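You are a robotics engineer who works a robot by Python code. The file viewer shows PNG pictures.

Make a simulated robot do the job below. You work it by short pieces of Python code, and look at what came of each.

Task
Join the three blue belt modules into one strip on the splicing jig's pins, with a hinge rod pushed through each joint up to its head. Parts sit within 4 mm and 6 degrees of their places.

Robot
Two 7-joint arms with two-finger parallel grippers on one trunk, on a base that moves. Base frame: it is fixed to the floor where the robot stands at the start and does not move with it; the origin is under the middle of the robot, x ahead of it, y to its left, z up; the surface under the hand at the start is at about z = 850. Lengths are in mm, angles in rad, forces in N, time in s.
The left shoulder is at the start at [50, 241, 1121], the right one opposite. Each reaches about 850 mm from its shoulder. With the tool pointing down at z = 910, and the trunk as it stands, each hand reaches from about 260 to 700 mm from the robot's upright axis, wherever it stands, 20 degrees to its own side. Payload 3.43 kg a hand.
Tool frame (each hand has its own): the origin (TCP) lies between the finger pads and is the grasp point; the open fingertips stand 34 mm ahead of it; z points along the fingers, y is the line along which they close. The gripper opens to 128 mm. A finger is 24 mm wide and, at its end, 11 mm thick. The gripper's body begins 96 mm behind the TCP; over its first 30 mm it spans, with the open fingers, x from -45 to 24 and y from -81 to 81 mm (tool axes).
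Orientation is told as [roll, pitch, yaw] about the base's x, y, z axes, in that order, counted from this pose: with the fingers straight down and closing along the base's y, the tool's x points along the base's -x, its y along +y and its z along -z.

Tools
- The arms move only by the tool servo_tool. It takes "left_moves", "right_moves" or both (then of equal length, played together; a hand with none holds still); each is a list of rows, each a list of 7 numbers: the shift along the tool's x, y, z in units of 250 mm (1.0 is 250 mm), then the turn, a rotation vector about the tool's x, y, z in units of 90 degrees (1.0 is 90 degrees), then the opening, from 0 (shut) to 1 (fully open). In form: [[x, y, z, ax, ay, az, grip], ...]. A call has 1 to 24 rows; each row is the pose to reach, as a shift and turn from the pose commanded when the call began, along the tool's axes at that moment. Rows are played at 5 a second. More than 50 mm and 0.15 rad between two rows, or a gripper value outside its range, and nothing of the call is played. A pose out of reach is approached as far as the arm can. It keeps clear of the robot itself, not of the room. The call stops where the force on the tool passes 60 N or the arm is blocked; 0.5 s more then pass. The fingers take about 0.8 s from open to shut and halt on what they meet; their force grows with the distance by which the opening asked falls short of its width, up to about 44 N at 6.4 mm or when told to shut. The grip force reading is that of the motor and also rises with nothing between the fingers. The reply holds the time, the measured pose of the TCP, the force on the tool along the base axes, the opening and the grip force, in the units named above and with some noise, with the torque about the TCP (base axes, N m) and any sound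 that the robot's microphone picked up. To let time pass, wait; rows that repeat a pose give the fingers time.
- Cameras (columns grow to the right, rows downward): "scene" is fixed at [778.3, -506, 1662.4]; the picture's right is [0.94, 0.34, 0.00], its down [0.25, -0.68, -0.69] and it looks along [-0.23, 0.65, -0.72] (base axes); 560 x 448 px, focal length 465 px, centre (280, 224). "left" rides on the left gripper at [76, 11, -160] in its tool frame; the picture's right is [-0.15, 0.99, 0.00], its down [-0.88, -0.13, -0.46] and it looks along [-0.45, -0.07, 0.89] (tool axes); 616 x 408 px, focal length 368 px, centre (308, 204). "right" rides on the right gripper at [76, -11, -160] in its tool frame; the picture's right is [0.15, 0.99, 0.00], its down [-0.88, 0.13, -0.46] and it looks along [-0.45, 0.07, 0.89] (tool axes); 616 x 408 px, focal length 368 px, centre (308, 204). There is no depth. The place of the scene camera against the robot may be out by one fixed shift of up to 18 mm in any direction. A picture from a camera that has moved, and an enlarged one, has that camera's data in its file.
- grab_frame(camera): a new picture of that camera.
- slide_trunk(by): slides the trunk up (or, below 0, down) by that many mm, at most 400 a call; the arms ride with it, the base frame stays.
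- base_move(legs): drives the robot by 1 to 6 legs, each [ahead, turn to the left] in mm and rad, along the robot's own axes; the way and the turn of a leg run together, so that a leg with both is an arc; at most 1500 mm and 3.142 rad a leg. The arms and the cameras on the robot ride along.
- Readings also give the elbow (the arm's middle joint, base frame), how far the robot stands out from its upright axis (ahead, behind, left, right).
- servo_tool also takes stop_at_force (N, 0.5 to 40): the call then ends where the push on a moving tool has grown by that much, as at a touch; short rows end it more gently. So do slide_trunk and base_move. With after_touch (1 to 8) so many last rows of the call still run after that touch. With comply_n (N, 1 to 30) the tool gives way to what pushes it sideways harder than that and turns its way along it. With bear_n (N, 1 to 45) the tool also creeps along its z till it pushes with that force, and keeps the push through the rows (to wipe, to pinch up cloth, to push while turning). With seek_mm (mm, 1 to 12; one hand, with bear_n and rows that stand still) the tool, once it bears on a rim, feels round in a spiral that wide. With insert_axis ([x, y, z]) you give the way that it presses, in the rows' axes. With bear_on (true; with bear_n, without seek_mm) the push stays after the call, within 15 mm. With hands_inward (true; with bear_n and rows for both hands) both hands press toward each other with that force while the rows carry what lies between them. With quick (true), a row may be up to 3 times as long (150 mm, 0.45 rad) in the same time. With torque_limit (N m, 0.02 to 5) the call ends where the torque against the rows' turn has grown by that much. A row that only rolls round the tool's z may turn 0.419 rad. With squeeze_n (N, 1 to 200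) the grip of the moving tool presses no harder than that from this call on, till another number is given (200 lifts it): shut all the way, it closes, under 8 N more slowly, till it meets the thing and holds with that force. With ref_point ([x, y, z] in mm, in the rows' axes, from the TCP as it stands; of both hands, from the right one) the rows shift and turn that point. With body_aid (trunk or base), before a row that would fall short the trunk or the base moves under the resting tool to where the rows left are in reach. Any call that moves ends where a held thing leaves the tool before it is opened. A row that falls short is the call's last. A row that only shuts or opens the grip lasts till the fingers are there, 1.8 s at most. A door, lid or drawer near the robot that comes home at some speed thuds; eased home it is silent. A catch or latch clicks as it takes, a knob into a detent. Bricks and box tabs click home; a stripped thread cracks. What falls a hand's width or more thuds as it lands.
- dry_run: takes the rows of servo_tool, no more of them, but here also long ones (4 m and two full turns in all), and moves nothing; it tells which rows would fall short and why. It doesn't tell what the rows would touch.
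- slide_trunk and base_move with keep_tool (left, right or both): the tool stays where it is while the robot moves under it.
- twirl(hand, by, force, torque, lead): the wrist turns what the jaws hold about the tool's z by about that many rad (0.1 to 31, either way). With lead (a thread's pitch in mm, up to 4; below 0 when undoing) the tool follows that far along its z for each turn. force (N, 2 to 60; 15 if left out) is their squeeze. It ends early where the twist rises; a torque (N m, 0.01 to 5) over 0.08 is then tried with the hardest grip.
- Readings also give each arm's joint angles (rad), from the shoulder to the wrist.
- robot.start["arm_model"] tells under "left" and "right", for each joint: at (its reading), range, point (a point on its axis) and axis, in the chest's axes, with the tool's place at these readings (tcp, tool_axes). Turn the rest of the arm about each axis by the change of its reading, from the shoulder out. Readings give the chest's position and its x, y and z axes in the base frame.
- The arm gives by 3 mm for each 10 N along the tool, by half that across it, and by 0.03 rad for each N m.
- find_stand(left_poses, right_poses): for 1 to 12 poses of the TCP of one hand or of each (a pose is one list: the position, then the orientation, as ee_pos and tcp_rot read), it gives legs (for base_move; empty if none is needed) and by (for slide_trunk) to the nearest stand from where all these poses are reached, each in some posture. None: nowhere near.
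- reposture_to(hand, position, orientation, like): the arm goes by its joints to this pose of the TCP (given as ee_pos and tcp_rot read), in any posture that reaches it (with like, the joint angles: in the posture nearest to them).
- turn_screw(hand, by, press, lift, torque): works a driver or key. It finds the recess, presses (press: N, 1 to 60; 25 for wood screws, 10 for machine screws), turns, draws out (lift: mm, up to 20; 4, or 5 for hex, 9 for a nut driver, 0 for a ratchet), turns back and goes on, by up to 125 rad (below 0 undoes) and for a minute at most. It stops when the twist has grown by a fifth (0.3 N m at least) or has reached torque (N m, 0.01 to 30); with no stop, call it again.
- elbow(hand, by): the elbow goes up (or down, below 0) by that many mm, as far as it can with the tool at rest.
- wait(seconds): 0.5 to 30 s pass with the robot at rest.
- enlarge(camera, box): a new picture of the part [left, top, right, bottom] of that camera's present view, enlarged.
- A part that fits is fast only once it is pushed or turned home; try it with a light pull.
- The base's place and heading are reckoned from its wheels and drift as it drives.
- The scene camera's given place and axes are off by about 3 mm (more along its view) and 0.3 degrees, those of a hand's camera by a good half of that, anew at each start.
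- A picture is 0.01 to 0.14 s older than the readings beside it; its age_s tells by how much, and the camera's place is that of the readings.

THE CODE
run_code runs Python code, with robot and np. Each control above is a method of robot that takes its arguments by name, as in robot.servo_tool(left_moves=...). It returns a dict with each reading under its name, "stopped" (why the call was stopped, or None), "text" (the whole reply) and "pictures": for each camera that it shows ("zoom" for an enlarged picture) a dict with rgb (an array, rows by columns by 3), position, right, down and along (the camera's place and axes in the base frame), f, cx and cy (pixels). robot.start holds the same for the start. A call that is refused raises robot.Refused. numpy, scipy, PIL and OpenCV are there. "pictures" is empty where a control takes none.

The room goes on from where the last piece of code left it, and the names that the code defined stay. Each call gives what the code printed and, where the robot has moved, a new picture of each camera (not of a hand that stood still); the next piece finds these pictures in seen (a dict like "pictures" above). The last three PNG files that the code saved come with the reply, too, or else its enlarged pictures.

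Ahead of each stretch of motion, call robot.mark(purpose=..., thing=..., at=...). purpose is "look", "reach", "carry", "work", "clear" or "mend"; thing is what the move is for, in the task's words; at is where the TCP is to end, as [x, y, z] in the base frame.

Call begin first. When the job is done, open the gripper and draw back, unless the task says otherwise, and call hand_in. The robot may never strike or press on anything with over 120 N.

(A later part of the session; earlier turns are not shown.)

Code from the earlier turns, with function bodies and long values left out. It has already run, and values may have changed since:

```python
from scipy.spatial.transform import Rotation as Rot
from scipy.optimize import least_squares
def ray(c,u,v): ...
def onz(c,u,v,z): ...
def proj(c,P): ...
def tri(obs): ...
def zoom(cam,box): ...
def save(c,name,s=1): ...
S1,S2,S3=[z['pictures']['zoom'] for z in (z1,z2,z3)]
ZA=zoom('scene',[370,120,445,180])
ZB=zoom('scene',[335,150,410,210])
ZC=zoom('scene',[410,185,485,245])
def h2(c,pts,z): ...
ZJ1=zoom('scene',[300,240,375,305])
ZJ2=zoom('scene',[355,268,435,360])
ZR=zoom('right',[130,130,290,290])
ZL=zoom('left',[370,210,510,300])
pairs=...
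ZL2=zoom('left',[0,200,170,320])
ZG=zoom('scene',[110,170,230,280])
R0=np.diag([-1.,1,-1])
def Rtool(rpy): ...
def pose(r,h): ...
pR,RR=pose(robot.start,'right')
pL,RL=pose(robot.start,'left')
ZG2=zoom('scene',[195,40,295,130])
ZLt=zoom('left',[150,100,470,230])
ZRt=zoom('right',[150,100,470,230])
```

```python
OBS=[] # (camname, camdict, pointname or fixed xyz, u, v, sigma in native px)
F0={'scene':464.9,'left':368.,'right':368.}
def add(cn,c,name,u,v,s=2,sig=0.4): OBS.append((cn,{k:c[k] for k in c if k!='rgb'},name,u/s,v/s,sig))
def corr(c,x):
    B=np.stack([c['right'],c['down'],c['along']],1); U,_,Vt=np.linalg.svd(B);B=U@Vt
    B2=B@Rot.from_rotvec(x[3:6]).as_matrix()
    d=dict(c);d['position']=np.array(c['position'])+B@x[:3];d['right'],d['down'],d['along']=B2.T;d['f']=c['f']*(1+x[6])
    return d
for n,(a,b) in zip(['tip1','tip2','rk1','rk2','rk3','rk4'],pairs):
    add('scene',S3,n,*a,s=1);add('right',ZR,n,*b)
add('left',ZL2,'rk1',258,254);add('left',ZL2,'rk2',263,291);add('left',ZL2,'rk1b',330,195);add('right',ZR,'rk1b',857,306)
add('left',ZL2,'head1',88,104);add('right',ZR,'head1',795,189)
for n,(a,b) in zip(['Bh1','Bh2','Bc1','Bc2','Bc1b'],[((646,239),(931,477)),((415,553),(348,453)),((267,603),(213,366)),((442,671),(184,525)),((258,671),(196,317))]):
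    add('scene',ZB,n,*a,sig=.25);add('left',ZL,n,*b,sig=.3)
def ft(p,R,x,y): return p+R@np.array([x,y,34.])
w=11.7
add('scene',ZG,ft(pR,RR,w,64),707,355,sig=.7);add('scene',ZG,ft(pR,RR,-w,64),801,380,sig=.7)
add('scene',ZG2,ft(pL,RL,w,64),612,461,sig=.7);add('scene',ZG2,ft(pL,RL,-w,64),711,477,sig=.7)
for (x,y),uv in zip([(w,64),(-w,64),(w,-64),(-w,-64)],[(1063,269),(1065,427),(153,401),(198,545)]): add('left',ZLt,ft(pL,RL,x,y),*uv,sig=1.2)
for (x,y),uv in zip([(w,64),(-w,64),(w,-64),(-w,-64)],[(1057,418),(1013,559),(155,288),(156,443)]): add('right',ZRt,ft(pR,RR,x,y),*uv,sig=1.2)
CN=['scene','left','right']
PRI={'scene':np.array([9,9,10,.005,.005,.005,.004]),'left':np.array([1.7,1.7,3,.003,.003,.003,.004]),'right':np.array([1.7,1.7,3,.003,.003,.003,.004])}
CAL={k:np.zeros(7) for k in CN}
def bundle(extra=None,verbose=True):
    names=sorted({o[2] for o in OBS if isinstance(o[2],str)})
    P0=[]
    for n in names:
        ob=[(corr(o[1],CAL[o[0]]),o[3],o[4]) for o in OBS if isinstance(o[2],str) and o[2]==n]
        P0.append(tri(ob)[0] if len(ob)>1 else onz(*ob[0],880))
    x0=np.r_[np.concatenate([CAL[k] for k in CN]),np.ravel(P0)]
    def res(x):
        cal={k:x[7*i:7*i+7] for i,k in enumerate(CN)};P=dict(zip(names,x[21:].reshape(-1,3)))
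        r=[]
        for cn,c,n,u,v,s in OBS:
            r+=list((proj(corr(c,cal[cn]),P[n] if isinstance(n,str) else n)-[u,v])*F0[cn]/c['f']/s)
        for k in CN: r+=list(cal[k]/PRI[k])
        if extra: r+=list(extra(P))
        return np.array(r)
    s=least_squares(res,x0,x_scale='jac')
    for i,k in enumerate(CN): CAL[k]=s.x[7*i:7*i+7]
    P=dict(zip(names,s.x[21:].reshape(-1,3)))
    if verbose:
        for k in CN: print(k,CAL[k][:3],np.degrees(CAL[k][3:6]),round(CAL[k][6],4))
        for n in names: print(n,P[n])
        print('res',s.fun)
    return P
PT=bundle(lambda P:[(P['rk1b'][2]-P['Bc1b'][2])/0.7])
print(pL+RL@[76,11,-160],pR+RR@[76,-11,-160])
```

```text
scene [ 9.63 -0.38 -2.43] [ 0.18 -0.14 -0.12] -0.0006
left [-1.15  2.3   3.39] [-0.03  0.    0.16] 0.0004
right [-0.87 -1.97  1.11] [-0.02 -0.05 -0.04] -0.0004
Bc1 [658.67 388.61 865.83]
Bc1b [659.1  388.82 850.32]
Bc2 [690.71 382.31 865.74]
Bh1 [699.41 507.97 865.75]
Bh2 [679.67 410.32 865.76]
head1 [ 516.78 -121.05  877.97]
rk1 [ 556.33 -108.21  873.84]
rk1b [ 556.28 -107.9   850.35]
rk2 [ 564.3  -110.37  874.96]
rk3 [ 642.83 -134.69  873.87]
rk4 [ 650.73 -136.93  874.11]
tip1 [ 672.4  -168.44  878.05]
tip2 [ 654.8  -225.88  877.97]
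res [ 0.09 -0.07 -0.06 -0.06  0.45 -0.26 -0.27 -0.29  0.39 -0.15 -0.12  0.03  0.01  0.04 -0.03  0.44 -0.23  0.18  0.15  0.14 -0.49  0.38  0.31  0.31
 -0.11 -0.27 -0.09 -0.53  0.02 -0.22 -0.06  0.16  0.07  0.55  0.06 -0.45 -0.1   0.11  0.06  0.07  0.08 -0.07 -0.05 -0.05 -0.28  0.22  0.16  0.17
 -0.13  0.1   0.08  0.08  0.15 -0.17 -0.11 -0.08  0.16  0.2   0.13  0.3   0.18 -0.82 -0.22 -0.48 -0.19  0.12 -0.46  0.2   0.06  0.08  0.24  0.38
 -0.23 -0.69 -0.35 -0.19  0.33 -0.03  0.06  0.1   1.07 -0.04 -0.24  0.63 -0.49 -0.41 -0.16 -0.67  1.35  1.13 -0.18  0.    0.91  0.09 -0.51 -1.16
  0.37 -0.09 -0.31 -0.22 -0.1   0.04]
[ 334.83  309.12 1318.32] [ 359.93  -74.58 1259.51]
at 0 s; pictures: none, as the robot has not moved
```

```python
def C(cn,c): return corr(c,CAL[cn])
def hz(cn,c,pts,z,s=2): return np.array([onz(C(cn,c),u/s,v/s,z) for u,v in pts])
MOD={}
for nm,c,holes in [('A',ZA,[(330,313),(808,512)]),('B',ZB,[(646,239),(415,553)]),('C',ZC,[(730,271),(381,564)])]:
    H=hz('scene',c,holes,866);MOD[nm]=(H.mean(0),np.degrees(np.arctan2(*(H[1]-H[0])[[1,0]])))
    print(nm,MOD[nm],np.linalg.norm(H[0]-H[1]))
# knuckle layout on C
cen,a=MOD['C'];e=np.array([np.cos(np.radians(a)),np.sin(np.radians(a)),0]);n=np.array([-e[1],e[0],0])
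K=hz('scene',ZC,[(729,151),(649,217),(559,291),(476,361),(382,438),(297,509),(204,587),(899,250),(819,321),(738,391),(648,468),(562,541),(466,622),(375,698)],866)-cen
print(np.c_[K@e,K@n])
K=hz('scene',ZC,[(590,224),(417,367),(236,514),(771,453),(595,604),(411,763)],858)-cen;print(np.c_[K@e,K@n])
print('hole dia',np.linalg.norm(np.diff(hz('scene',ZC,[(351,562),(411,566)],866),axis=0)), 'bore',np.linalg.norm(np.diff(hz('scene',ZC,[(390,762),(432,765)],858),axis=0)))
for z in (900,910,920,930):
    P=np.r_[hz('scene',ZJ1,[(805,281),(624,498),(434,730)],z),hz('scene',ZJ2,[(602,157),(482,325),(356,504)],z)]
    print(z,np.linalg.norm(P[:3]-P[3:],axis=1),np.linalg.norm(P[0]-P[2]),P.mean(0),np.degrees(np.arctan2(*(P[4]-P[1])[[1,0]])))
print('block',hz('scene',S2,[(101,299),(305,424)],850.3,1), hz('right',ZR,[(1167,745)],850.3))
for z in (900,910):print('plate',hz('scene',S2,[(250,31),(73,238),(312,383),(328,394)],z,1))
sc=robot.start['pictures']['scene']
print('edge',hz('scene',sc,[(380,118),(180,304),(22,447),(559,184)],850.3,1))
ZT=zoom('scene',[0,200,250,448]);save(ZT,'a.png',2)
```

```text
A (array([760.92, 617.61, 866.  ]), np.float64(-18.071066878763496)) 99.95946519439592
B (array([689.57, 458.87, 866.  ]), np.float64(-101.44643108276009)) 99.81092182981975
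C (array([894.58, 388.74, 866.  ]), np.float64(-117.34893450426456)) 100.02250104193058
[[-75.51 -16.48]
 [-51.43 -16.48]
 [-24.93 -16.51]
 [ -0.64 -16.3 ]
 [ 25.85 -16.38]
 [ 49.57 -16.26]
 [ 75.06 -16.1 ]
 [-75.2   16.25]
 [-50.42  16.59]
 [-26.23  16.69]
 [ -0.05  16.7 ]
 [ 24.33  16.63]
 [ 50.88  16.5 ]
 [ 75.37  16.28]]
[[-51.53 -25.58]
 [ -0.67 -25.42]
 [ 49.88 -25.62]
 [-26.31  25.38]
 [ 24.33  25.21]
 [ 75.28  25.17]]
hole dia 9.41455876414299 bore 6.472215577191593
900 [103.   103.08 103.04] 104.69266523366029 [756.5   72.21 900.  ] -16.852002696064304
910 [101.65 101.73 101.69] 103.32309411671145 [756.91  64.67 910.  ] -16.85200269606439
920 [100.31 100.38 100.35] 101.95352299976274 [757.32  57.13 920.  ] -16.852002696064318
930 [98.96 99.03 99.  ] 100.58395188281399 [757.73  49.59 930.  ] -16.852002696064385
block [[674.82 -15.1  850.3 ]
 [808.16 -52.94 850.3 ]] [[674.79 -14.19 850.3 ]]
plate [[713.1  181.83 900.  ]
 [653.99 -11.47 900.  ]
 [805.34 -55.47 900.  ]
 [814.86 -58.95 900.  ]]
plate [[714.07 172.85 910.  ]
 [655.74 -17.92 910.  ]
 [805.11 -61.34 910.  ]
 [814.5  -64.78 910.  ]]
edge [[ 654.4   760.98  850.3 ]
 [ 403.41  -60.85  850.3 ]
 [ 293.39 -401.88  850.3 ]
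 [1161.5   617.8   850.3 ]]
at 0 s; pictures: a.png
```

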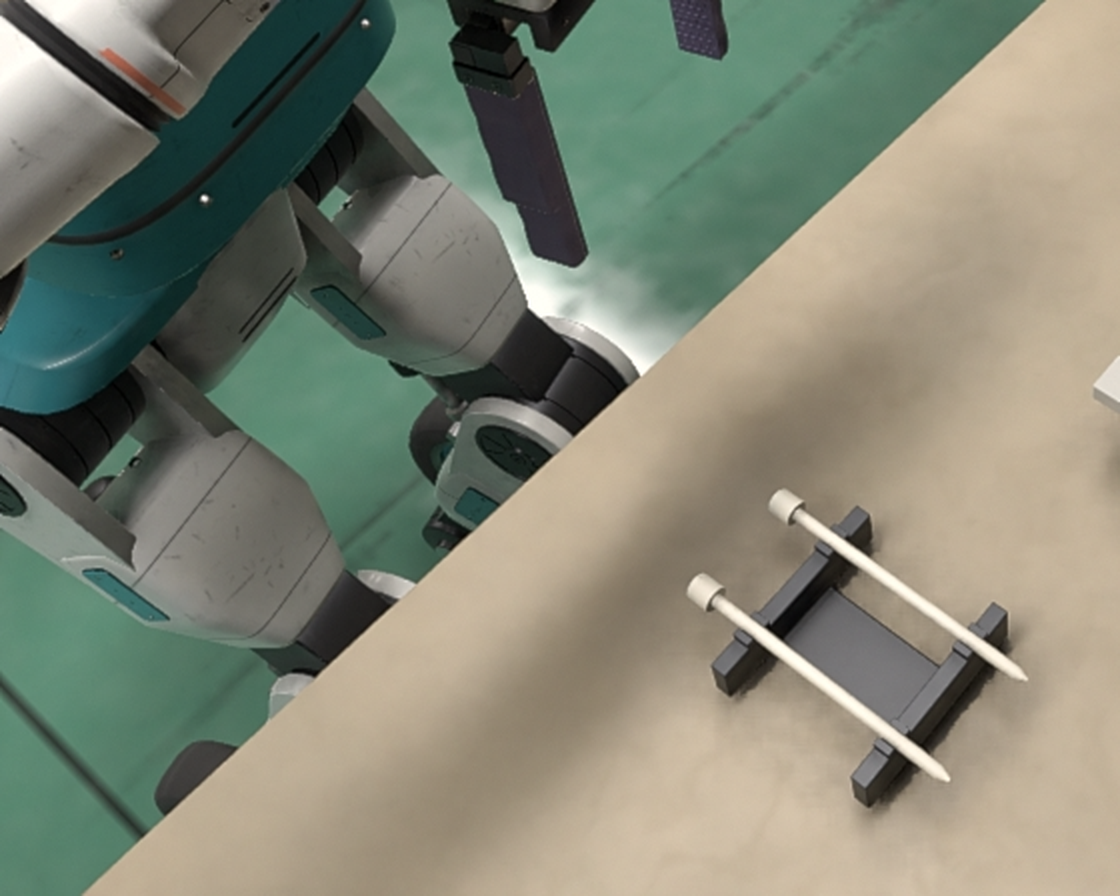

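```python
def ony(c,u,v,y):
    p,d=ray(c,u,v); return p+d*(y-p[1])/d[1]
cT=C('scene',ZT)
for uv,y in [((270,180),0),((290,200),40),((525,320),130),((440,180),130),((335,560),-90),((240,440),-90),((630,360),130)]:
    print(uv,ony(cT,uv[0]/2,uv[1]/2,y))
aJ=np.radians(-16.85);U=np.array([np.cos(aJ),np.sin(aJ),0]);V=np.array([-U[1],U[0],0]);Z=np.array([0,0,1.])
J=np.array([757.4,55.6,910])
def grip_pose(cen,psi,zb):
    R=Rtool([0,0,np.radians(psi)])
    p=np.array([cen[0],cen[1],zb+2.5+34])+R[:,0]*30.5+R[:,1]*12.65
    return p,R
LP=[]
for nm,psi in (('B',-11.45),('C',-27.35),('A',-108.07)):
    LP.append(list(grip_pose(MOD[nm][0],psi,850.3)[0])+[0,0,np.radians(psi)])
for k in (-1,0,1):
    LP.append(list(grip_pose(J+V*50.8*k,-106.85,910)[0])+[0,0,np.radians(-106.85)])
LP.append(list(grip_pose(J-V*50.8,-106.85,970)[0])+[0,0,np.radians(-106.85)])
RP=[[520,-122,905,0,0,aJ],[503,-180,905,0,0,aJ]]+[list(J+V*s*25.4+U*d+Z*35)+[0,0,aJ] for s in (-1,1) for d in (-250,-88)]
print(np.array(LP),np.array(RP))
r=robot.find_stand(left_poses=[[float(x) for x in p] for p in LP],right_poses=[[float(x) for x in p] for p in RP]);print(r['text'])
for (u,v,h) in [(160,260,-20),(150,260,-22),(140,250,-25)]:
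    b=U*u+V*v;Rb=Rot.from_euler('z',h,degrees=True).as_matrix()
    sl=b+Rb@[50,241,0];sr=b+Rb@[50,-241,0]
    print(b,h,np.linalg.norm(np.array(LP)[:,:2]-sl[:2],axis=1),np.linalg.norm(np.array(RP)[:,:2]-sr[:2],axis=1))
```

```text
(270, 180) [ 86.47   0.   829.52]
(290, 200) [ 41.08  40.   745.52]
(525, 320) [124.83 130.   523.74]
(440, 180) [ 89.81 130.   688.19]
(335, 560) [ 78.46 -90.   473.77]
(240, 440) [ 53.31 -90.   631.95]
(630, 360) [221.6  130.   514.27]
[[ 662.19  477.33  886.8     0.      0.     -0.2 ]
 [ 873.3   413.98  886.8     0.      0.     -0.48]
 [ 782.4   642.68  886.8     0.      0.     -1.89]
 [ 763.62   32.5   946.5     0.      0.     -1.86]
 [ 778.35   81.12  946.5     0.      0.     -1.86]
 [ 793.07  129.74  946.5     0.      0.     -1.86]
 [ 763.62   32.5  1006.5     0.      0.     -1.86]] [[ 520.   -122.    905.      0.      0.     -0.29]
 [ 503.   -180.    905.      0.      0.     -0.29]
 [ 510.77  103.76  945.      0.      0.     -0.29]
 [ 665.82   56.8   945.      0.      0.     -0.29]
 [ 525.5   152.38  945.      0.      0.     -0.29]
 [ 680.54  105.42  945.      0.      0.     -0.29]]
legs: [[0.0, 0.244], [309.2, 0.0], [0.0, -0.506]]
by: 100.0
[228.5  202.46   0.  ] -20 [311.25 515.4  483.21 555.42 534.91 518.59 555.42] [336.8  339.64 349.18 482.79 384.65 509.03]
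[218.93 205.36   0.  ] -22 [313.91 517.75 486.1  555.94 535.68 519.62 555.94] [355.35 357.88 364.01 499.66 398.3  525.17]
[206.46 198.69   0.  ] -25 [319.11 519.99 494.69 547.91 528.7  513.81 547.91] [378.87 379.5  388.75 525.06 422.37 550.42]
at 0 s; pictures: scene
```

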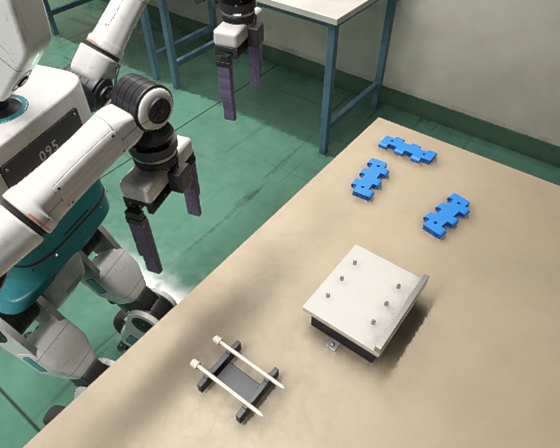

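```python
AM=robot.start['arm_model']
def rod(a,t):
    K=np.array([[0,-a[2],a[1]],[a[2],0,-a[0]],[-a[1],a[0],0]]);return np.eye(3)+np.sin(t)*K+(1-np.cos(t))*K@K
def fk(h,q):
    m=AM[h];R=np.eye(3);t=np.zeros(3);pts=[]
    for i in range(7):
        a=np.array(m['axis'][i]);a=a/np.linalg.norm(a);p=np.array(m['point'][i]);pts.append(R@p+t)
        Ri=rod(a,q[i]-m['at'][i]);t=t+R@(p-Ri@p);R=R@Ri
    return R@np.array(m['tcp'])+t,R@np.array(m['tool_axes']).T,pts
def ik(h,p,R,q0):
    lo,hi=np.array(AM[h]['range']).T
    def res(q):
        P,Q,pts=fk(h,q);m=np.minimum(q-lo,hi-q)
        return np.r_[P-p,300*Rot.from_matrix(Q@R.T).as_rotvec(),3*np.maximum(0,0.7-m)**2,0.02*(q-q0)]
    s=least_squares(res,np.clip(q0,lo+.01,hi-.01),bounds=(lo,hi),max_nfev=150)
    return s.x,np.linalg.norm(s.fun[:6]),np.minimum(s.x-lo,hi-s.x)
qL0=np.array([1.96,.34,1.41,1.49,1.21,1.88,0]);qR0=np.array(AM['right']['at'])
rng=np.random.default_rng(0)
b=U*160+V*260;Rb=Rot.from_euler('z',-20,degrees=True).as_matrix()
lo,hi=np.array(AM['left']['range']).T
for P in (LP[0],LP[3]):
  print()
  for i in range(12):
    q,e,m=ik('left',Rb.T@(np.array(P[:3])-b-Z*1121.7),Rb.T@Rtool(P[3:]),rng.uniform(lo,hi))
    if e<1: print(q,round(e,2),m.min().round(2),fk('left',q)[2][3])
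```

```text
[ 2.39 -0.18  2.35  2.2  -2.12 -0.74 -1.3 ] 0.01 0.22 [270.35 199.95 215.03]
[ 2.39 -0.18  2.35  2.2  -2.11 -0.74 -1.3 ] 0.01 0.22 [270.38 199.92 215.  ]
[ 0.25  1.78 -0.36  2.2  -1.47  1.36 -2.43] 0.01 0.31 [ 53.86 545.78  60.91]
[ 0.27  1.77 -0.37  2.2  -1.47  1.37 -2.43] 0.01 0.31 [ 53.53 546.33  58.13]
[ 0.27  1.77 -0.38  2.2  -1.47  1.37 -2.43] 0.01 0.31 [ 53.48 546.4   57.74]
[ 0.21  1.8  -0.34  2.2   1.68 -1.34  0.71] 0.01 0.31 [ 54.72 544.41  67.34]
[ 2.39 -0.18  2.35  2.2   1.03  0.74  1.85] 0.01 0.22 [270.3  200.   215.09]

[ 1.85  0.05 -1.9   0.97  1.98 -1.48 -0.66] 0.0 0.45 [350.41 237.05  78.93]
[ 1.85  0.05 -1.9   0.97  1.98 -1.48 -0.66] 0.0 0.45 [350.41 237.05  78.93]
[ 1.85  0.05 -1.9   0.97  1.98 -1.48 -0.66] 0.0 0.45 [350.42 237.07  78.88]
[ 1.86  0.04 -1.93  0.96 -1.14  1.47  2.47] 0.0 0.44 [349.35 235.67  82.78]
at 0 s; pictures: none, as the robot has not moved
```

```python
qL0=np.array([2.0,.7,-1.9,1.6,2.,-1.5,0])
for (u,v,h) in [(160,260,-20),(170,230,-20),(170,210,-20)]:
  b=U*u+V*v;Rb=Rot.from_euler('z',h,degrees=True).as_matrix();print(u,v,h,b)
  for hand,PP,q0 in (('left',LP,qL0),('right',RP,qR0)):
    for P in PP:
        q,e,m=ik(hand,Rb.T@(np.array(P[:3])-b-Z*1121.7),Rb.T@Rtool(P[3:]),q0)
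        print(hand,q,round(e,2),m.min().round(2),fk(hand,q)[2][3])
```

```text
160 260 -20 [228.5  202.46   0.  ]
left [ 0.31  1.75 -0.41  2.2   1.66 -1.4   0.71] 0.01 0.31 [ 52.8  547.59  51.14]
left [ 1.81  0.95 -1.96  1.27  1.76 -1.43  0.15] 0.0 0.58 [242.08 482.22  38.82]
left [ 1.93  1.56 -1.93  1.45  1.58 -1.57 -1.65] 0.0 0.44 [ 73.93 550.91   1.47]
left [ 1.85  0.05 -1.9   0.97  1.98 -1.48 -0.66] 0.0 0.45 [350.35 236.97  79.17]
left [ 1.9   0.19 -1.96  1.12  2.01 -1.44 -0.68] 0.0 0.57 [343.72 282.26  92.38]
left [ 1.92  0.33 -1.97  1.22  1.98 -1.43 -0.72] 0.0 0.57 [333.87 325.18  94.09]
left [ 1.98  0.   -1.97  0.88  2.13 -1.55 -0.73] 0.0 0.41 [337.44 224.22 116.55]
right [ 1.94  0.88 -1.94  2.1  -1.41  1.39 -2.03] 0.0 0.41 [ 249.48 -468.91   69.54]
right [ 1.96  1.06 -1.96  2.09 -1.43  1.44 -2.21] 0.0 0.42 [ 207.77 -502.67   56.7 ]
right [ 1.98  0.22 -1.72  2.04 -1.24  1.35 -1.45] 0.0 0.48 [ 333.34 -289.1   118.08]
right [ 1.91  0.13 -1.83  1.43 -1.2   1.42 -1.97] 0.0 0.53 [ 344.07 -261.7    98.1 ]
right [ 1.91  0.06 -1.65  1.89 -1.27  1.41 -1.4 ] 0.0 0.46 [ 343.84 -239.47  100.89]
right [ 1.84 -0.02 -1.74  1.28 -1.26  1.48 -1.93] 0.0 0.38 [ 349.36 -216.25   79.34]
170 230 -20 [229.37 170.85   0.  ]
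left [ 0.58  1.82 -0.71  2.18  1.68 -1.36  0.6 ] 0.0 0.34 [ 28.21 545.04  60.83]
left [ 1.82  1.01 -1.96  1.26  1.75 -1.44  0.09] 0.0 0.57 [226.9  493.91  36.59]
left [-0.12  1.79 -0.16  1.37  1.85 -1.35 -1.78] 0.0 0.66 [ 77.6  544.25  62.4 ]
left [ 1.9   0.16 -1.95  1.13  2.   -1.44 -0.64] 0.0 0.56 [344.99 270.83  92.71]
left [ 1.92  0.3  -1.96  1.24  1.98 -1.42 -0.67] 0.0 0.58 [335.92 314.89  96.49]
left [ 1.93  0.43 -1.97  1.33  1.95 -1.43 -0.72] 0.0 0.58 [322.86 355.09  95.22]
left [ 2.03  0.12 -2.    1.05  2.14 -1.51 -0.7 ] 0.0 0.5 [331.72 259.88 129.53]
right [ 1.94  0.8  -1.92  2.13 -1.4   1.37 -1.93] 0.0 0.38 [ 266.2  -451.12   75.33]
right [ 1.96  0.99 -1.95  2.14 -1.42  1.42 -2.1 ] 0.0 0.37 [ 223.65 -491.01   62.59]
right [ 1.93  0.12 -1.66  1.98 -1.26  1.39 -1.38] 0.0 0.52 [ 340.94 -258.74  107.55]
right [ 1.87  0.06 -1.77  1.4  -1.24  1.45 -1.91] 0.0 0.46 [ 347.67 -239.39   88.98]
right [ 1.89 -0.04 -1.62  1.82 -1.28  1.43 -1.36] 0.0 0.36 [ 344.16 -208.71   94.58]
right [ 1.82 -0.1  -1.7   1.23 -1.29  1.51 -1.9 ] 0.01 0.3 [ 348.05 -191.07   72.03]
170 210 -20 [223.57 151.71   0.  ]
left [ 0.66  1.83 -0.8   2.13  1.68 -1.36  0.52] 0.0 0.38 [ 19.8  544.25  61.16]
left [ 1.81  1.02 -1.96  1.22  1.75 -1.44  0.03] 0.0 0.56 [223.49 496.45  35.21]
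left [ 1.93  1.56 -1.93  1.28  1.58 -1.57 -1.82] 0.0 0.44 [ 74.33 550.87   1.59]
left [ 1.91  0.21 -1.96  1.18  2.   -1.43 -0.65] 0.0 0.58 [341.8  288.39  95.48]
left [ 1.93  0.35 -1.96  1.28  1.97 -1.43 -0.68] 0.0 0.58 [331.26 331.29  96.27]
left [ 1.94  0.49 -1.97  1.35  1.94 -1.44 -0.74] 0.0 0.57 [316.74 369.57  94.16]
left [ 2.04  0.18 -2.01  1.11  2.14 -1.5  -0.71] 0.0 0.51 [328.7  277.68 132.23]
right [ 1.93  0.74 -1.91  2.12 -1.39  1.36 -1.88] 0.0 0.4 [ 279.16 -435.47   78.94]
right [ 1.95  0.93 -1.94  2.14 -1.41  1.4  -2.04] 0.0 0.37 [ 238.17 -479.05   67.07]
right [ 1.91  0.06 -1.64  1.92 -1.27  1.41 -1.37] 0.0 0.46 [ 343.54 -238.97  101.76]
right [ 1.85 -0.   -1.74  1.33 -1.26  1.47 -1.9 ] 0.0 0.4 [ 349.02 -220.95   81.9 ]
right [ 1.87 -0.1  -1.61  1.75 -1.29  1.45 -1.36] 0.0 0.3 [ 342.58 -189.27   90.75]
right [ 1.8  -0.16 -1.68  1.15 -1.3   1.53 -1.9 ] 0.01 0.24 [ 345.27 -170.72   66.24]
at 0 s; pictures: none, as the robot has not moved
```

```python
def sim(legs,s):
    x,y,t=s
    for d,a in legs:
        ch=d*np.sinc(a/2/np.pi);x+=ch*np.cos(t+a/2);y+=ch*np.sin(t+a/2);t+=a
    return np.array([x,y,t])
s0=robot.start['robot x, y, heading'];goal=np.array([229,171,np.radians(-20)])
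mk=lambda x:[[40,x[0]],[x[1],0],[50,x[2]]]
s=least_squares(lambda x:(sim(mk(x),s0)-goal)*[1,1,100],[.7,200,-1])
legs=[[float(a),float(b)] for a,b in mk(s.x)];print(legs)
Rb=Rot.from_euler('z',-20,degrees=True).as_matrix()
robot.mark(purpose='reach',thing='blue belt modules',at=[float(x) for x in np.array([229,171,0])+Rb@pL])
r=robot.base_move(legs=legs);print(r['text']);last=r
```

```text
[[40.0, 0.7874273926262244], [209.2624283661277, 0.0], [50.0, -1.1334932430250904]]
time: 6.6
left_ee_pos: [718.5, 311.6, 1156.8]
left_tcp_rot: [0.001, 0.0, -0.356]
left_wrist_force: [-0.1, -0.6, -0.1]
left_torque: [-0.01, -0.01, 0.0]
left_finger_gap: 127.8
left_grip_force: 0.1
left_joint angles: [-0.374, 2.407, 0.738, 1.59, 2.347, -1.709, 0.543]
left_elbow: [523.1, 532.8, 1339.9]
right_ee_pos: [613.4, -34.0, 1100.1]
right_tcp_rot: [-0.001, 0.001, -0.358]
right_wrist_force: [0.0, -0.3, -0.2]
right_torque: [-0.01, -0.03, -0.03]
right_finger_gap: 128.3
right_grip_force: 0.1
right_joint angles: [1.958, 0.337, -1.405, 1.487, -1.213, 1.878, -1.902]
right_elbow: [420.6, -240.5, 1237.8]
trunk travel left (down, up): [-292.0, 109.0]
robot x, y, heading: [229.5, 176.5, -0.363]
stands out: [481.0, 280.0, 514.0, 389.0]
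chest position: [228.1, 175.6, 1121.3]
chest axes: [[0.9369, -0.3495, 0.0003], [0.3495, 0.9369, -0.0001], [-0.0002, 0.0002, 1.0]]
at 7 s; pictures: scene, right, left
```

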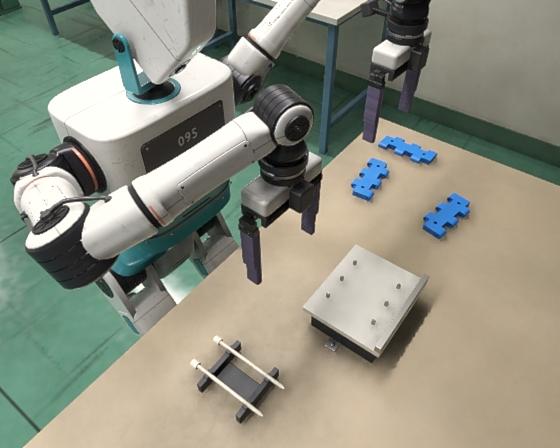

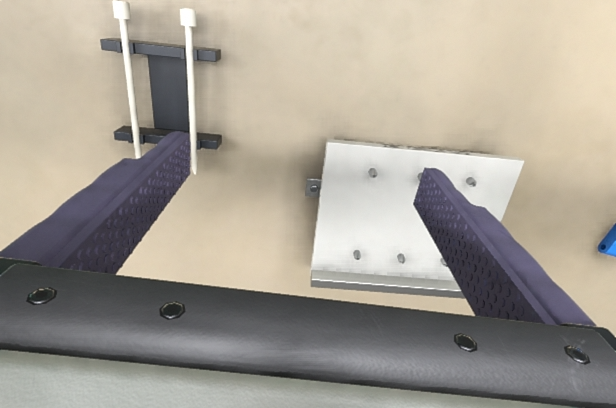

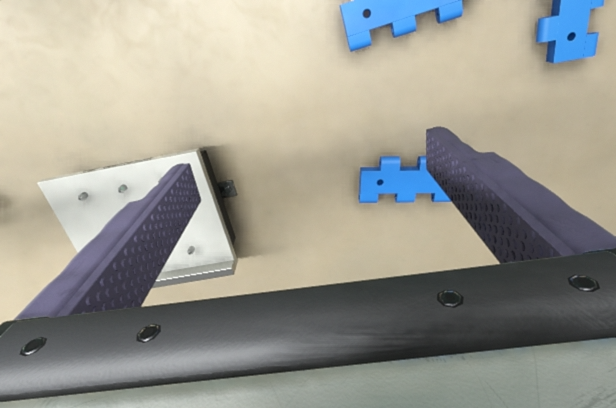

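```python
print({a:b for a,b in seen['scene'].items() if a!='rgb'})
P1=dict(seen)
RJ=zoom('right',[295,130,535,290]);LJ=zoom('left',[30,140,250,290]);LM=zoom('left',[300,0,616,210])
save(RJ,'a.png',2);save(LJ,'b.png',2);save(LM,'c.png',2)
for c in (RJ,P1['right'],LJ,LM,P1['left']): print(c['position'],c['along']*100,c['right']*100)
```

```text
{'position': array([ 778.2, -505.8, 1662.4]), 'right': array([0.94, 0.34, 0.  ]), 'down': array([ 0.25, -0.68, -0.69]), 'along': array([-0.23,  0.65, -0.72]), 'f': 464.9, 'cx': 280.0, 'cy': 224.0, 'age_s': 0.092}
[ 540.3  -19.7 1258.5] [ 44.52  -9.39 -89.05] [21.04 97.76  0.21]
[ 540.3  -19.7 1258.5] [ 44.52  -9.39 -89.05] [21.04 97.76  0.21]
[ 649.2  348.6 1316.1] [ 39.88 -22.09 -89.  ] [48.17 87.63 -0.16]
[ 649.2  348.6 1316.1] [ 39.88 -22.09 -89.  ] [48.17 87.63 -0.16]
[ 649.2  348.6 1316.1] [ 39.88 -22.09 -89.  ] [48.17 87.63 -0.16]
at 7 s; pictures: a.png, b.png, c.png
```

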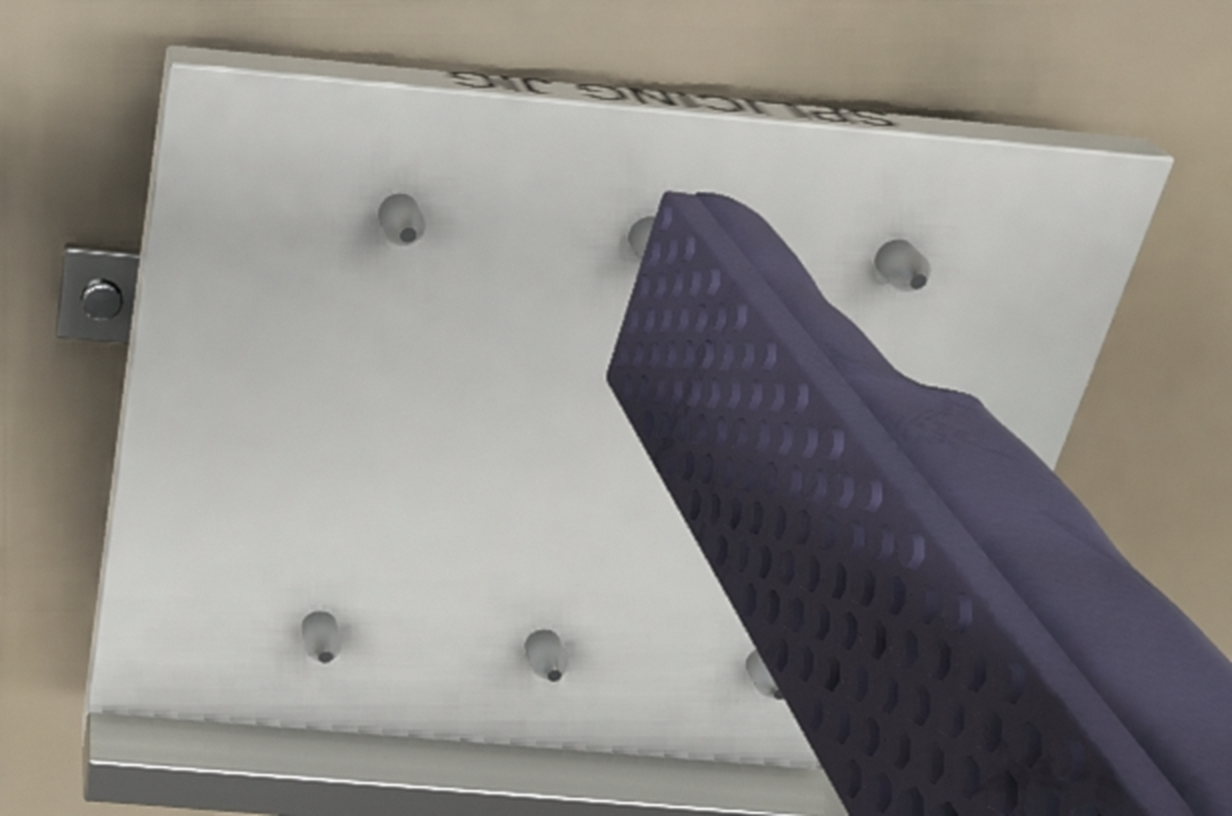

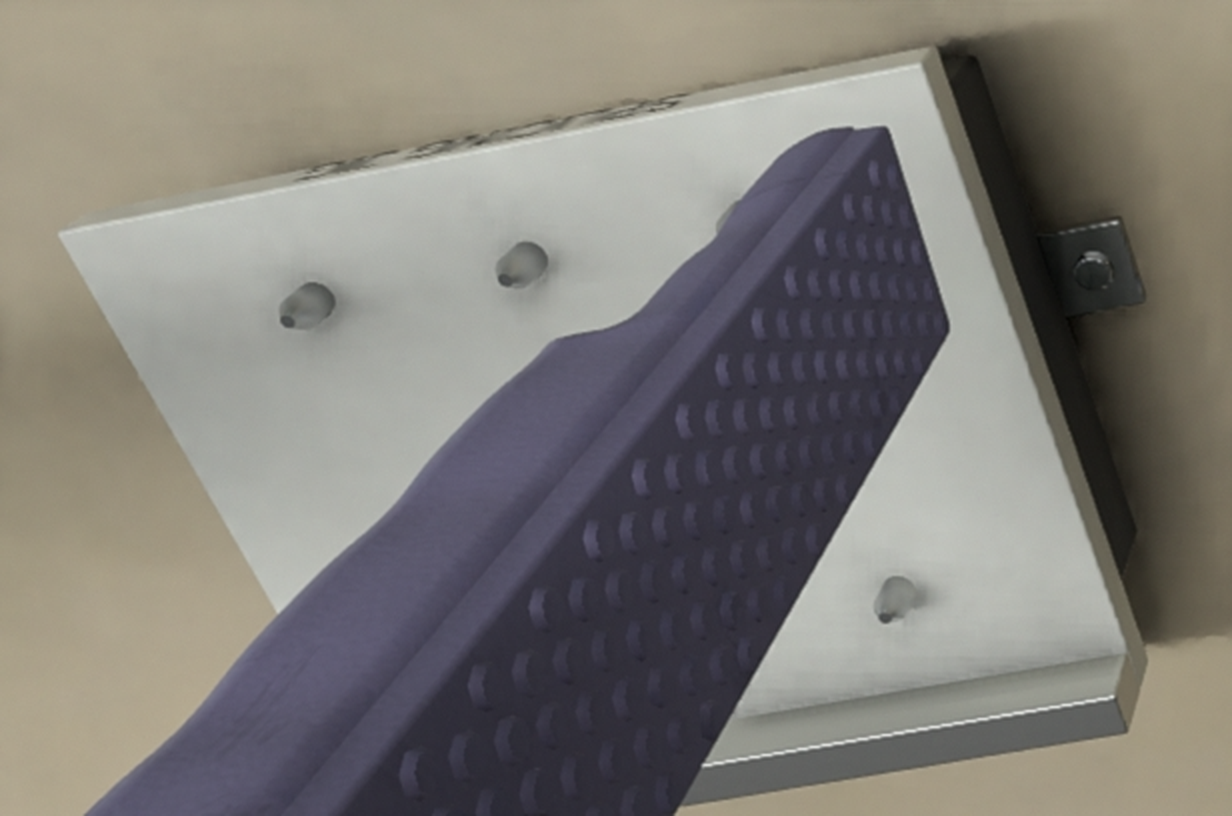

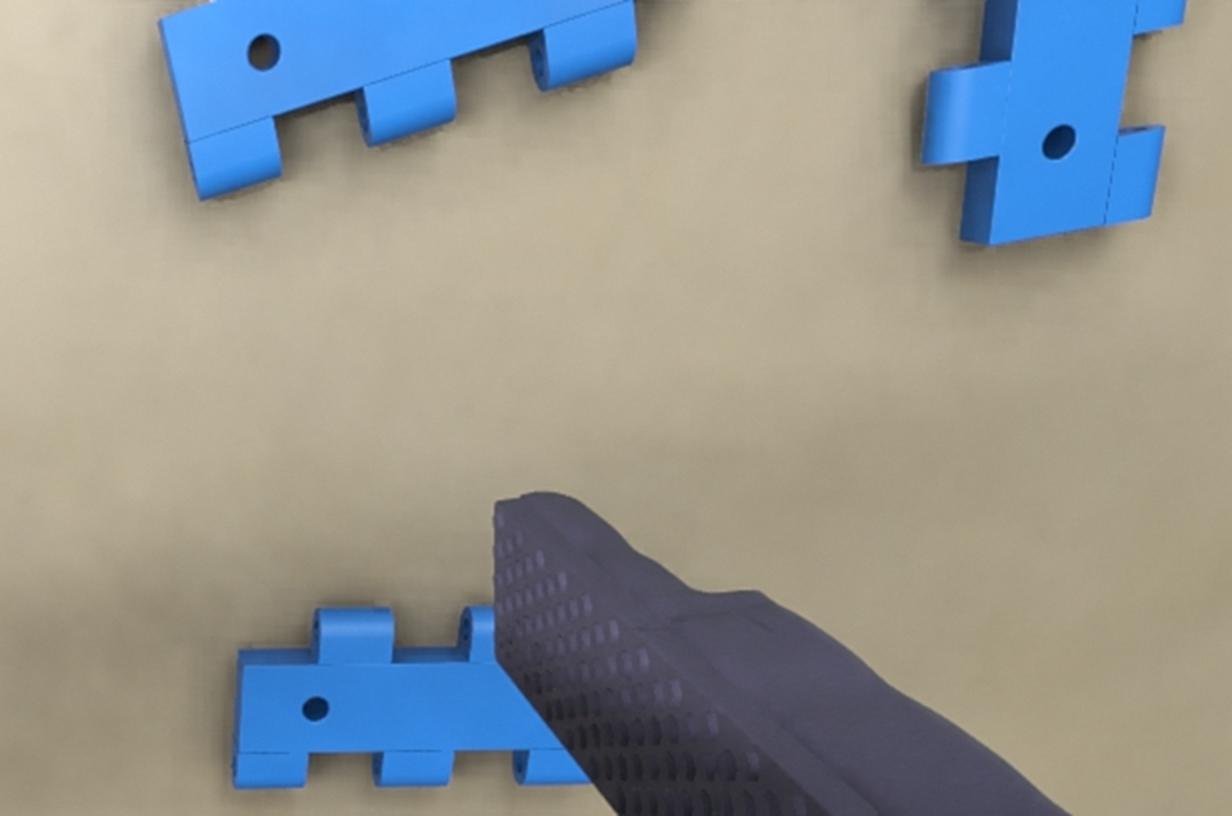

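```python
RR_=zoom('right',[60,0,330,180]);G1=zoom('scene',[225,195,345,291]);G2=zoom('scene',[340,65,440,145])
save(RR_,'a.png',2);save(G1,'b.png',2);save(G2,'c.png',2)
print(robot.grab_frame(camera='left').keys())
```

```text
dict_keys(['stopped', 'text', 'taken', 'pictures'])
at 7 s; pictures: a.png, b.png, c.png
```

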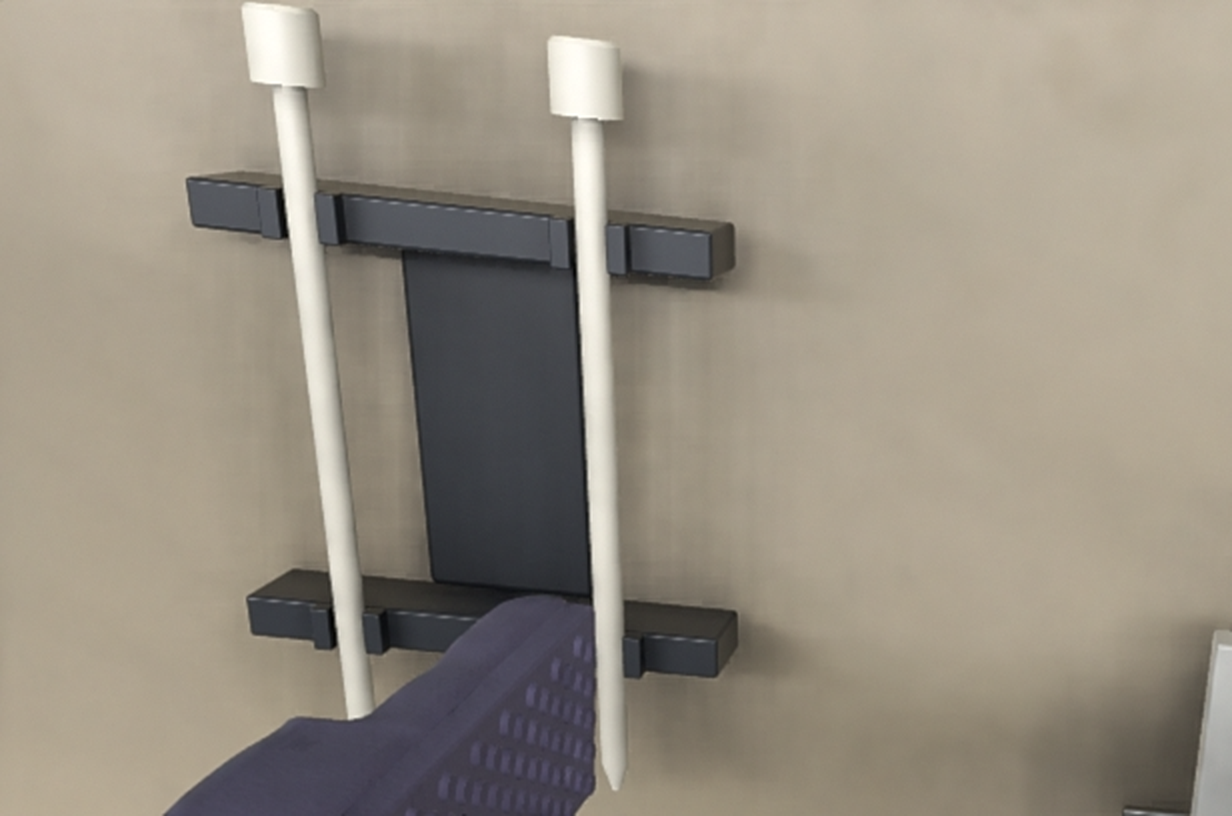

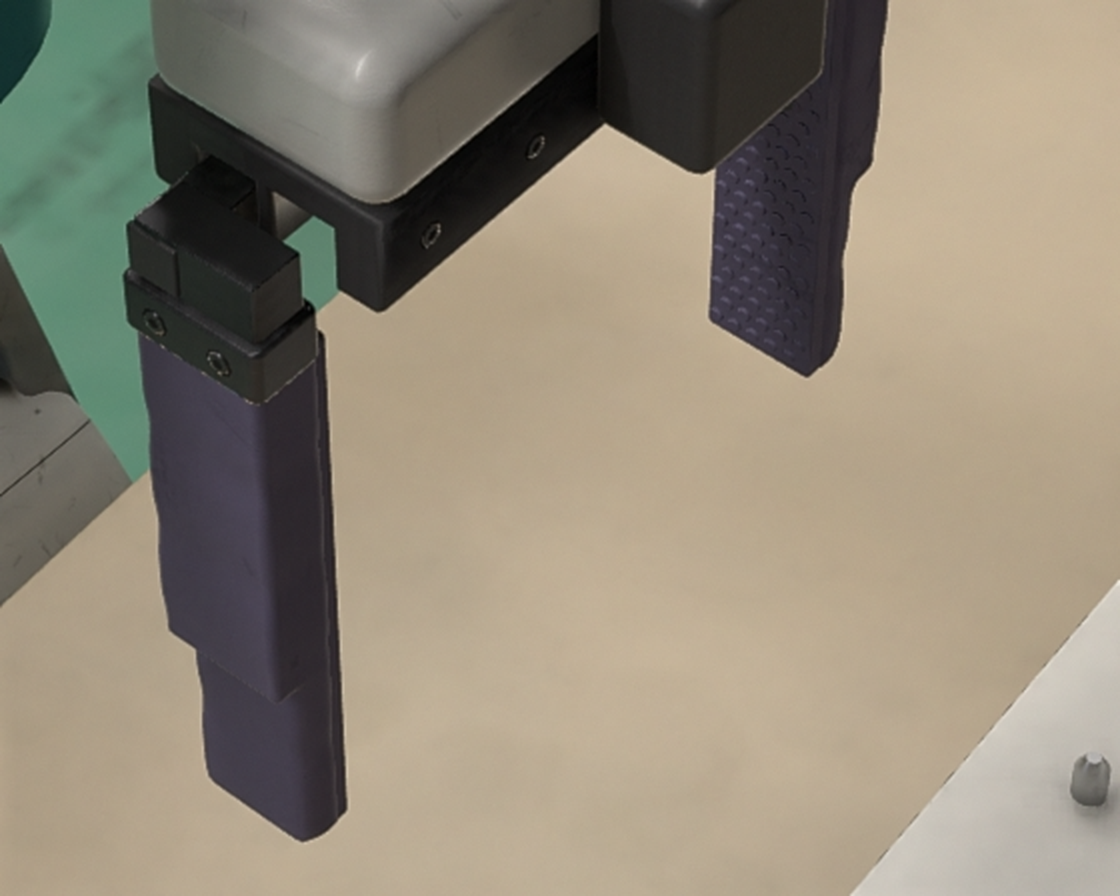

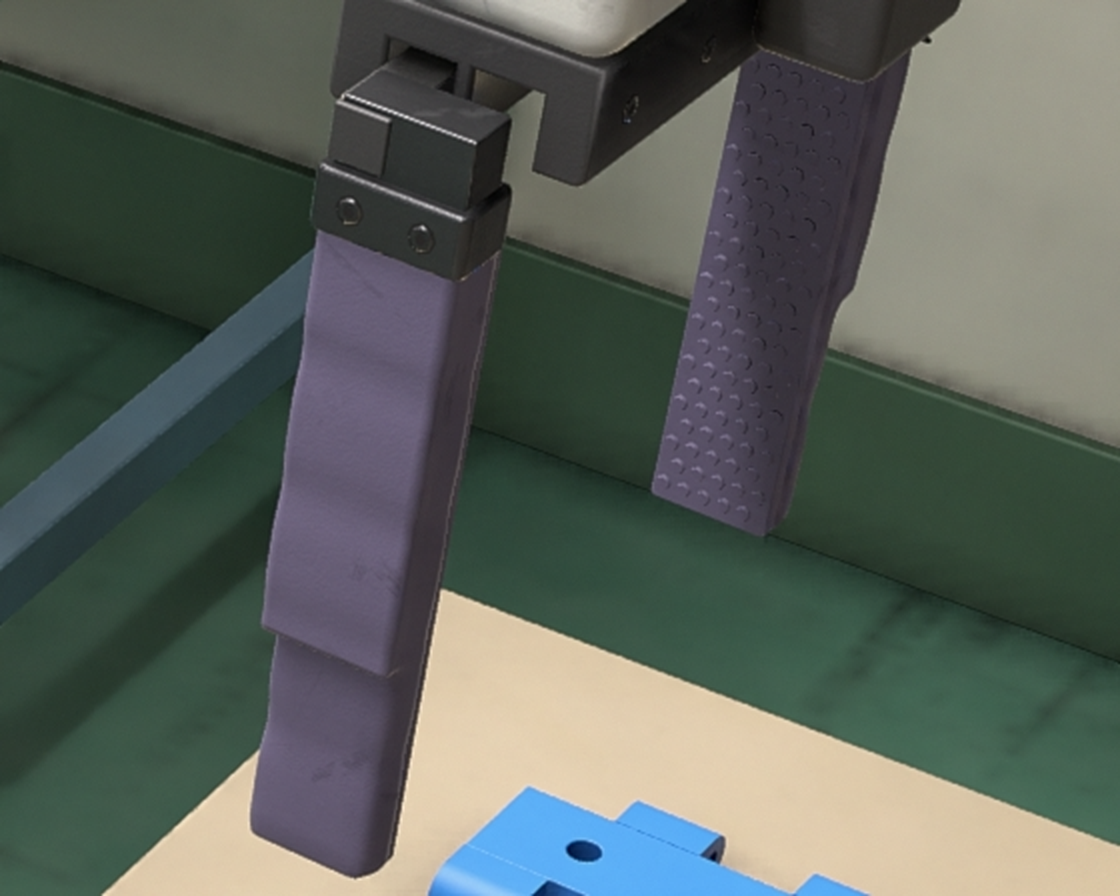

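```python
NOLD=len(OBS)
SC0=robot.start['pictures']['scene']
def fixsc(c):
    d=dict(c)
    for k in ('position','right','down','along'): d[k]=SC0[k]
    return d
for n,uv in zip(['pn3','pn2','pn1','plL'],[(805,281),(624,498),(434,730),(813,60)]): add('scene',ZJ1,n,*uv,sig=.2)
for n,uv in zip(['pf3','pf2','pf1','fnL','fnR'],[(602,157),(482,325),(356,504),(847,54),(371,757)]): add('scene',ZJ2,n,*uv,sig=.2)
add('scene',S2,'plR',73,238,s=1,sig=.3)
add('scene',ZA,'Ah1',330,313,sig=.2);add('scene',ZA,'Ah2',808,512,sig=.2);add('scene',ZC,'Ch1',730,271,sig=.2);add('scene',ZC,'Ch2',381,564,sig=.2)
for n,uv in zip(['pn1','pn3','pf1','pf2','plR','plL','fnR'],[(408,234),(918,281),(325,656),(554,674),(171,64),(1174,158),(90,762)]): add('right',RJ,n,*uv,sig=.3)
for n,uv in zip(['pn1','pn2','pf3','plR','plL','fnL'],[(287,320),(504,279),(885,617),(58,234),(921,64),(1116,697)]): add('left',LJ,n,*uv,sig=.3)
for n,uv in zip(['Bh2','Bc1','Bc2','Ah2','Ch2'],[(264,52),(164,19),(190,141),(1059,142),(316,709)]): add('left',LM,n,*uv,sig=.3)
for n,uv in zip(['rk1','rk2','rk3','rk4','rk1b','tip1'],[(712,233),(711,279),(719,641),(718,677),(735,223),(616,788)]): add('right',RR_,n,*uv,sig=.4)
pR1,RR1=pose(last,'right');pL1,RL1=pose(last,'left')
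add('scene',fixsc(G1),ft(pR1,RR1,w,64),709,318,sig=.5);add('scene',fixsc(G1),ft(pR1,RR1,-w,64),808,378,sig=.5)
add('scene',fixsc(G2),ft(pL1,RL1,w,64),652,491,sig=.5);add('scene',fixsc(G2),ft(pL1,RL1,-w,64),764,537,sig=.5)
TO=np.zeros(3)
def Tp(p,t): return rod(Z,t[2])@p+np.array([t[0],t[1],0])
def Tc(c,t):
    d=dict(c);R=rod(Z,t[2]);d['position']=Tp(c['position'],t)
    for k in ('right','down','along'): d[k]=R@c[k]
    return d
def C(cn,c): return Tc(corr(fixsc(c),CAL[cn]),TO) if cn=='scene' else corr(c,CAL[cn])
def bundle(extra=None,verbose=True):
    global TO
    names=sorted({o[2] for o in OBS if isinstance(o[2],str)})
    views=sorted({tuple(o[1]['position']) for o in OBS if o[0]!='scene'})
    P0=[]
    for n in names:
        ob=[(C(o[0],o[1]),o[3],o[4]) for o in OBS if isinstance(o[2],str) and o[2]==n]
        P0.append(tri(ob)[0] if len(ob)>1 else onz(*ob[0],866))
    nv=len(views)*6
    x0=np.r_[np.concatenate([CAL[k] for k in CN]),TO,np.zeros(nv),np.ravel(P0)]
    def res(x):
        cal={k:x[7*i:7*i+7] for i,k in enumerate(CN)};t=x[21:24];vw=dict(zip(views,x[24:24+nv].reshape(-1,6)));P=dict(zip(names,x[24+nv:].reshape(-1,3)))
        r=[];cache={}
        for i,(cn,c,n,u,v,s) in enumerate(OBS):
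            key=(tuple(c['position']),c['f'],c['cx'],c['cy'])
            if key not in cache:
                cc=corr(c,cal[cn]+(0 if cn=='scene' else np.r_[vw[key[0]],0]))
                cache[key]=Tc(cc,t) if (cn=='scene' or i<NOLD) else cc
            p=P[n] if isinstance(n,str) else (Tp(n,t) if i<NOLD else n)
            r+=list((proj(cache[key],p)-[u,v])*F0[cn]/c['f']/s)
        for k in CN: r+=list(cal[k]/PRI[k])
        r+=list(t/[10,10,.03])
        for v in vw.values(): r+=list(v/[.3,.3,.3,.001,.001,.001])
        if extra: r+=list(extra(P))
        return np.array(r)
    s=least_squares(res,x0,x_scale='jac',max_nfev=15)
    for i,k in enumerate(CN): CAL[k]=s.x[7*i:7*i+7]
    TO=s.x[21:24]
    P=dict(zip(names,s.x[24+nv:].reshape(-1,3)))
    if verbose:
        for k in CN: print(k,CAL[k][:3],np.degrees(CAL[k][3:6]),round(CAL[k][6],4))
        print('TO',TO[:2],np.degrees(TO[2]))
        for n in names: print(n,P[n])
        print('rms',np.sqrt(np.mean(s.fun**2)),'max',np.abs(s.fun).max(),np.abs(s.fun).argmax()//2)
    return P
def ex(P):
    zt=np.mean([P[k][2] for k in ('Ah2','Bh1','Bh2','Ch2')]);zp=np.mean([P[k][2] for k in P if k[:2] in('pn','pf')])
    return [(P['rk1b'][2]-P['Bc1b'][2])/0.7]+[(P[k][2]-zt)/.1 for k in ('Ah1','Ah2','Bh1','Bh2','Ch1','Ch2')]+[(P[k][2]-zp)/.1 for k in P if k[:2] in('pn','pf')]
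PT=bundle(ex)
```

```text
scene [ 8.75 -0.42 -0.55] [ 0.21 -0.12 -0.02] 0.0005
left [-0.81  2.34  2.92] [ 0.   -0.05  0.2 ] 0.0011
right [-1.02 -1.68  0.61] [ 0.    0.04 -0.  ] -0.003
TO [-3.95  3.34] -0.8173896515785638
Ah1 [717.88 624.83 866.27]
Ah2 [811.87 591.82 866.27]
Bc1 [660.04 382.12 865.96]
Bc1b [659.93 381.94 851.2 ]
Bc2 [691.25 374.95 866.49]
Bh1 [702.05 500.3  866.27]
Bh2 [680.91 403.01 866.27]
Ch1 [918.27 422.08 866.27]
Ch2 [871.01 334.4  866.26]
fnL [858.52 118.93 928.  ]
fnR [797.71 -70.47 928.39]
head1 [ 510.29 -124.73  879.03]
pf1 [784.89 -15.43 922.46]
pf2 [800.2   32.79 922.46]
pf3 [815.81  81.12 922.46]
plL [711.26 165.99 910.03]
plR [650.61 -23.62 910.56]
pn1 [689.78  15.   922.47]
pn2 [705.13  63.27 922.47]
pn3 [720.86 111.52 922.46]
rk1 [ 549.91 -112.29  875.07]
rk1b [ 549.78 -112.13  851.44]
rk2 [ 558.23 -114.89  875.99]
rk3 [ 635.87 -139.77  874.93]
rk4 [ 643.91 -142.39  875.45]
tip1 [ 664.69 -174.29  879.72]
tip2 [ 646.3  -231.23  879.57]
rms 0.3747008115998919 max 1.3745194144669628 86
at 7 s; pictures: none, as the robot has not moved
```

```python
def setgeo():
    global J,U,V,aJ
    pn=np.array([PT['pn%d'%i] for i in (1,2,3)]);pf=np.array([PT['pf%d'%i] for i in (1,2,3)])
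    d=(pf-pn).mean(0);aJ=np.arctan2(d[1],d[0]);U=np.array([np.cos(aJ),np.sin(aJ),0]);V=np.array([-U[1],U[0],0])
    J=np.r_[pn,pf].mean(0)-Z*12
    for k in 'ABC':
        d=PT[k+'h2']-PT[k+'h1'];MOD[k]=((PT[k+'h1']+PT[k+'h2'])/2,np.degrees(np.arctan2(d[1],d[0])))
    print(J,np.degrees(aJ),np.linalg.norm(pn[2]-pn[0])/2,MOD)
setgeo()
fl=lambda a:[float(x) for x in a]
def rpy(R): return fl(Rot.from_matrix(R@R0.T).as_euler('xyz'))
def chest(r): return np.array(r['chest position']),np.array(r['chest axes']).T
cp,cR=chest(last)
gB,RB=grip_pose(MOD['B'][0],MOD['B'][1]+90,850.5)
hov=gB+Z*90
q,e,m=ik('left',cR.T@(hov-cp),cR.T@RB,np.array([2.1,1.0,-2.1,2.1,1.8,-1.5,.5]));print(q,e,m,fk('left',q)[2][3])
qa=np.array(last['left_joint angles'])
for t in np.linspace(0,1,9):
    P,Q,pts=fk('left',qa+(q-qa)*t);print(cp+cR@P,(cR@Q)[:,2],cp+cR@pts[3])
CMD={'left':(pL1.copy(),Rtool([0,0,-.3565])),'right':(pR1.copy(),Rtool([0,0,-.358]))}
def mkrows(h,poses):
    p0,Q0=CMD[h]
    return [fl(Q0.T@(p-p0)/250)+fl(Rot.from_matrix(Q0.T@Q).as_rotvec()/(np.pi/2))+[float(np.clip(g/128,0,1))] for p,Q,g in poses]
s1=grip_pose(J-V*50.7,np.degrees(aJ)-90,J[2])
print(robot.dry_run(left_moves=mkrows('left',[(hov,RB,38),(gB,RB,38),(gB+Z*110,RB,38),(s1[0]+Z*50,s1[1],38),(s1[0],s1[1],38)]))['text'])
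```

```text
[752.78  48.04 910.46] -17.75822702407506 50.70219398130765 {'A': (array([764.87, 608.32, 866.27]), np.float64(-19.35527063851801)), 'B': (array([691.48, 451.65, 866.27]), np.float64(-102.25725749733711)), 'C': (array([894.64, 378.24, 866.26]), np.float64(-118.32670043664375))}
[ 0.37  2.   -0.3   2.13  1.96 -1.44  0.53] 0.0027983184803231026 [1.52 0.56 2.26 0.38 0.9  0.56 2.47] [ 22.73 525.44 122.3 ]
[ 717.37  311.75 1157.29] [-0.  0. -1.] [ 523.09  534.05 1338.48]
[ 721.61  349.23 1143.53] [ 0.03  0.03 -1.  ] [ 506.77  554.35 1335.18]
[ 721.69  383.89 1126.84] [ 0.04  0.05 -1.  ] [ 491.27  573.76 1328.89]
[ 718.06  414.3  1107.02] [ 0.05  0.06 -1.  ] [ 476.93  592.03 1319.81]
[ 711.3   439.22 1084.25] [ 0.05  0.07 -1.  ] [ 464.1   608.97 1308.2 ]
[ 702.04  457.71 1059.02] [ 0.04  0.06 -1.  ] [ 453.07  624.39 1294.37]
[ 690.86  469.18 1032.08] [ 0.03  0.05 -1.  ] [ 444.09  638.11 1278.7 ]
[ 678.19  473.38 1004.4 ] [ 0.01  0.03 -1.  ] [ 437.36  650.   1261.61]
[664.32 470.47 977.02] [-0. -0. -1.] [ 433.01  659.97 1243.56]
left hand would fall short: row 4, 5 (row 4: joint 1, 2 at its end (1 is at the shoulder); short by 131.0 mm and 0.471 rad; another posture of the arm reaches the last pose; with body_aid the robot looks for a place from which the rows are in reach)
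at 7 s; pictures: scene
```

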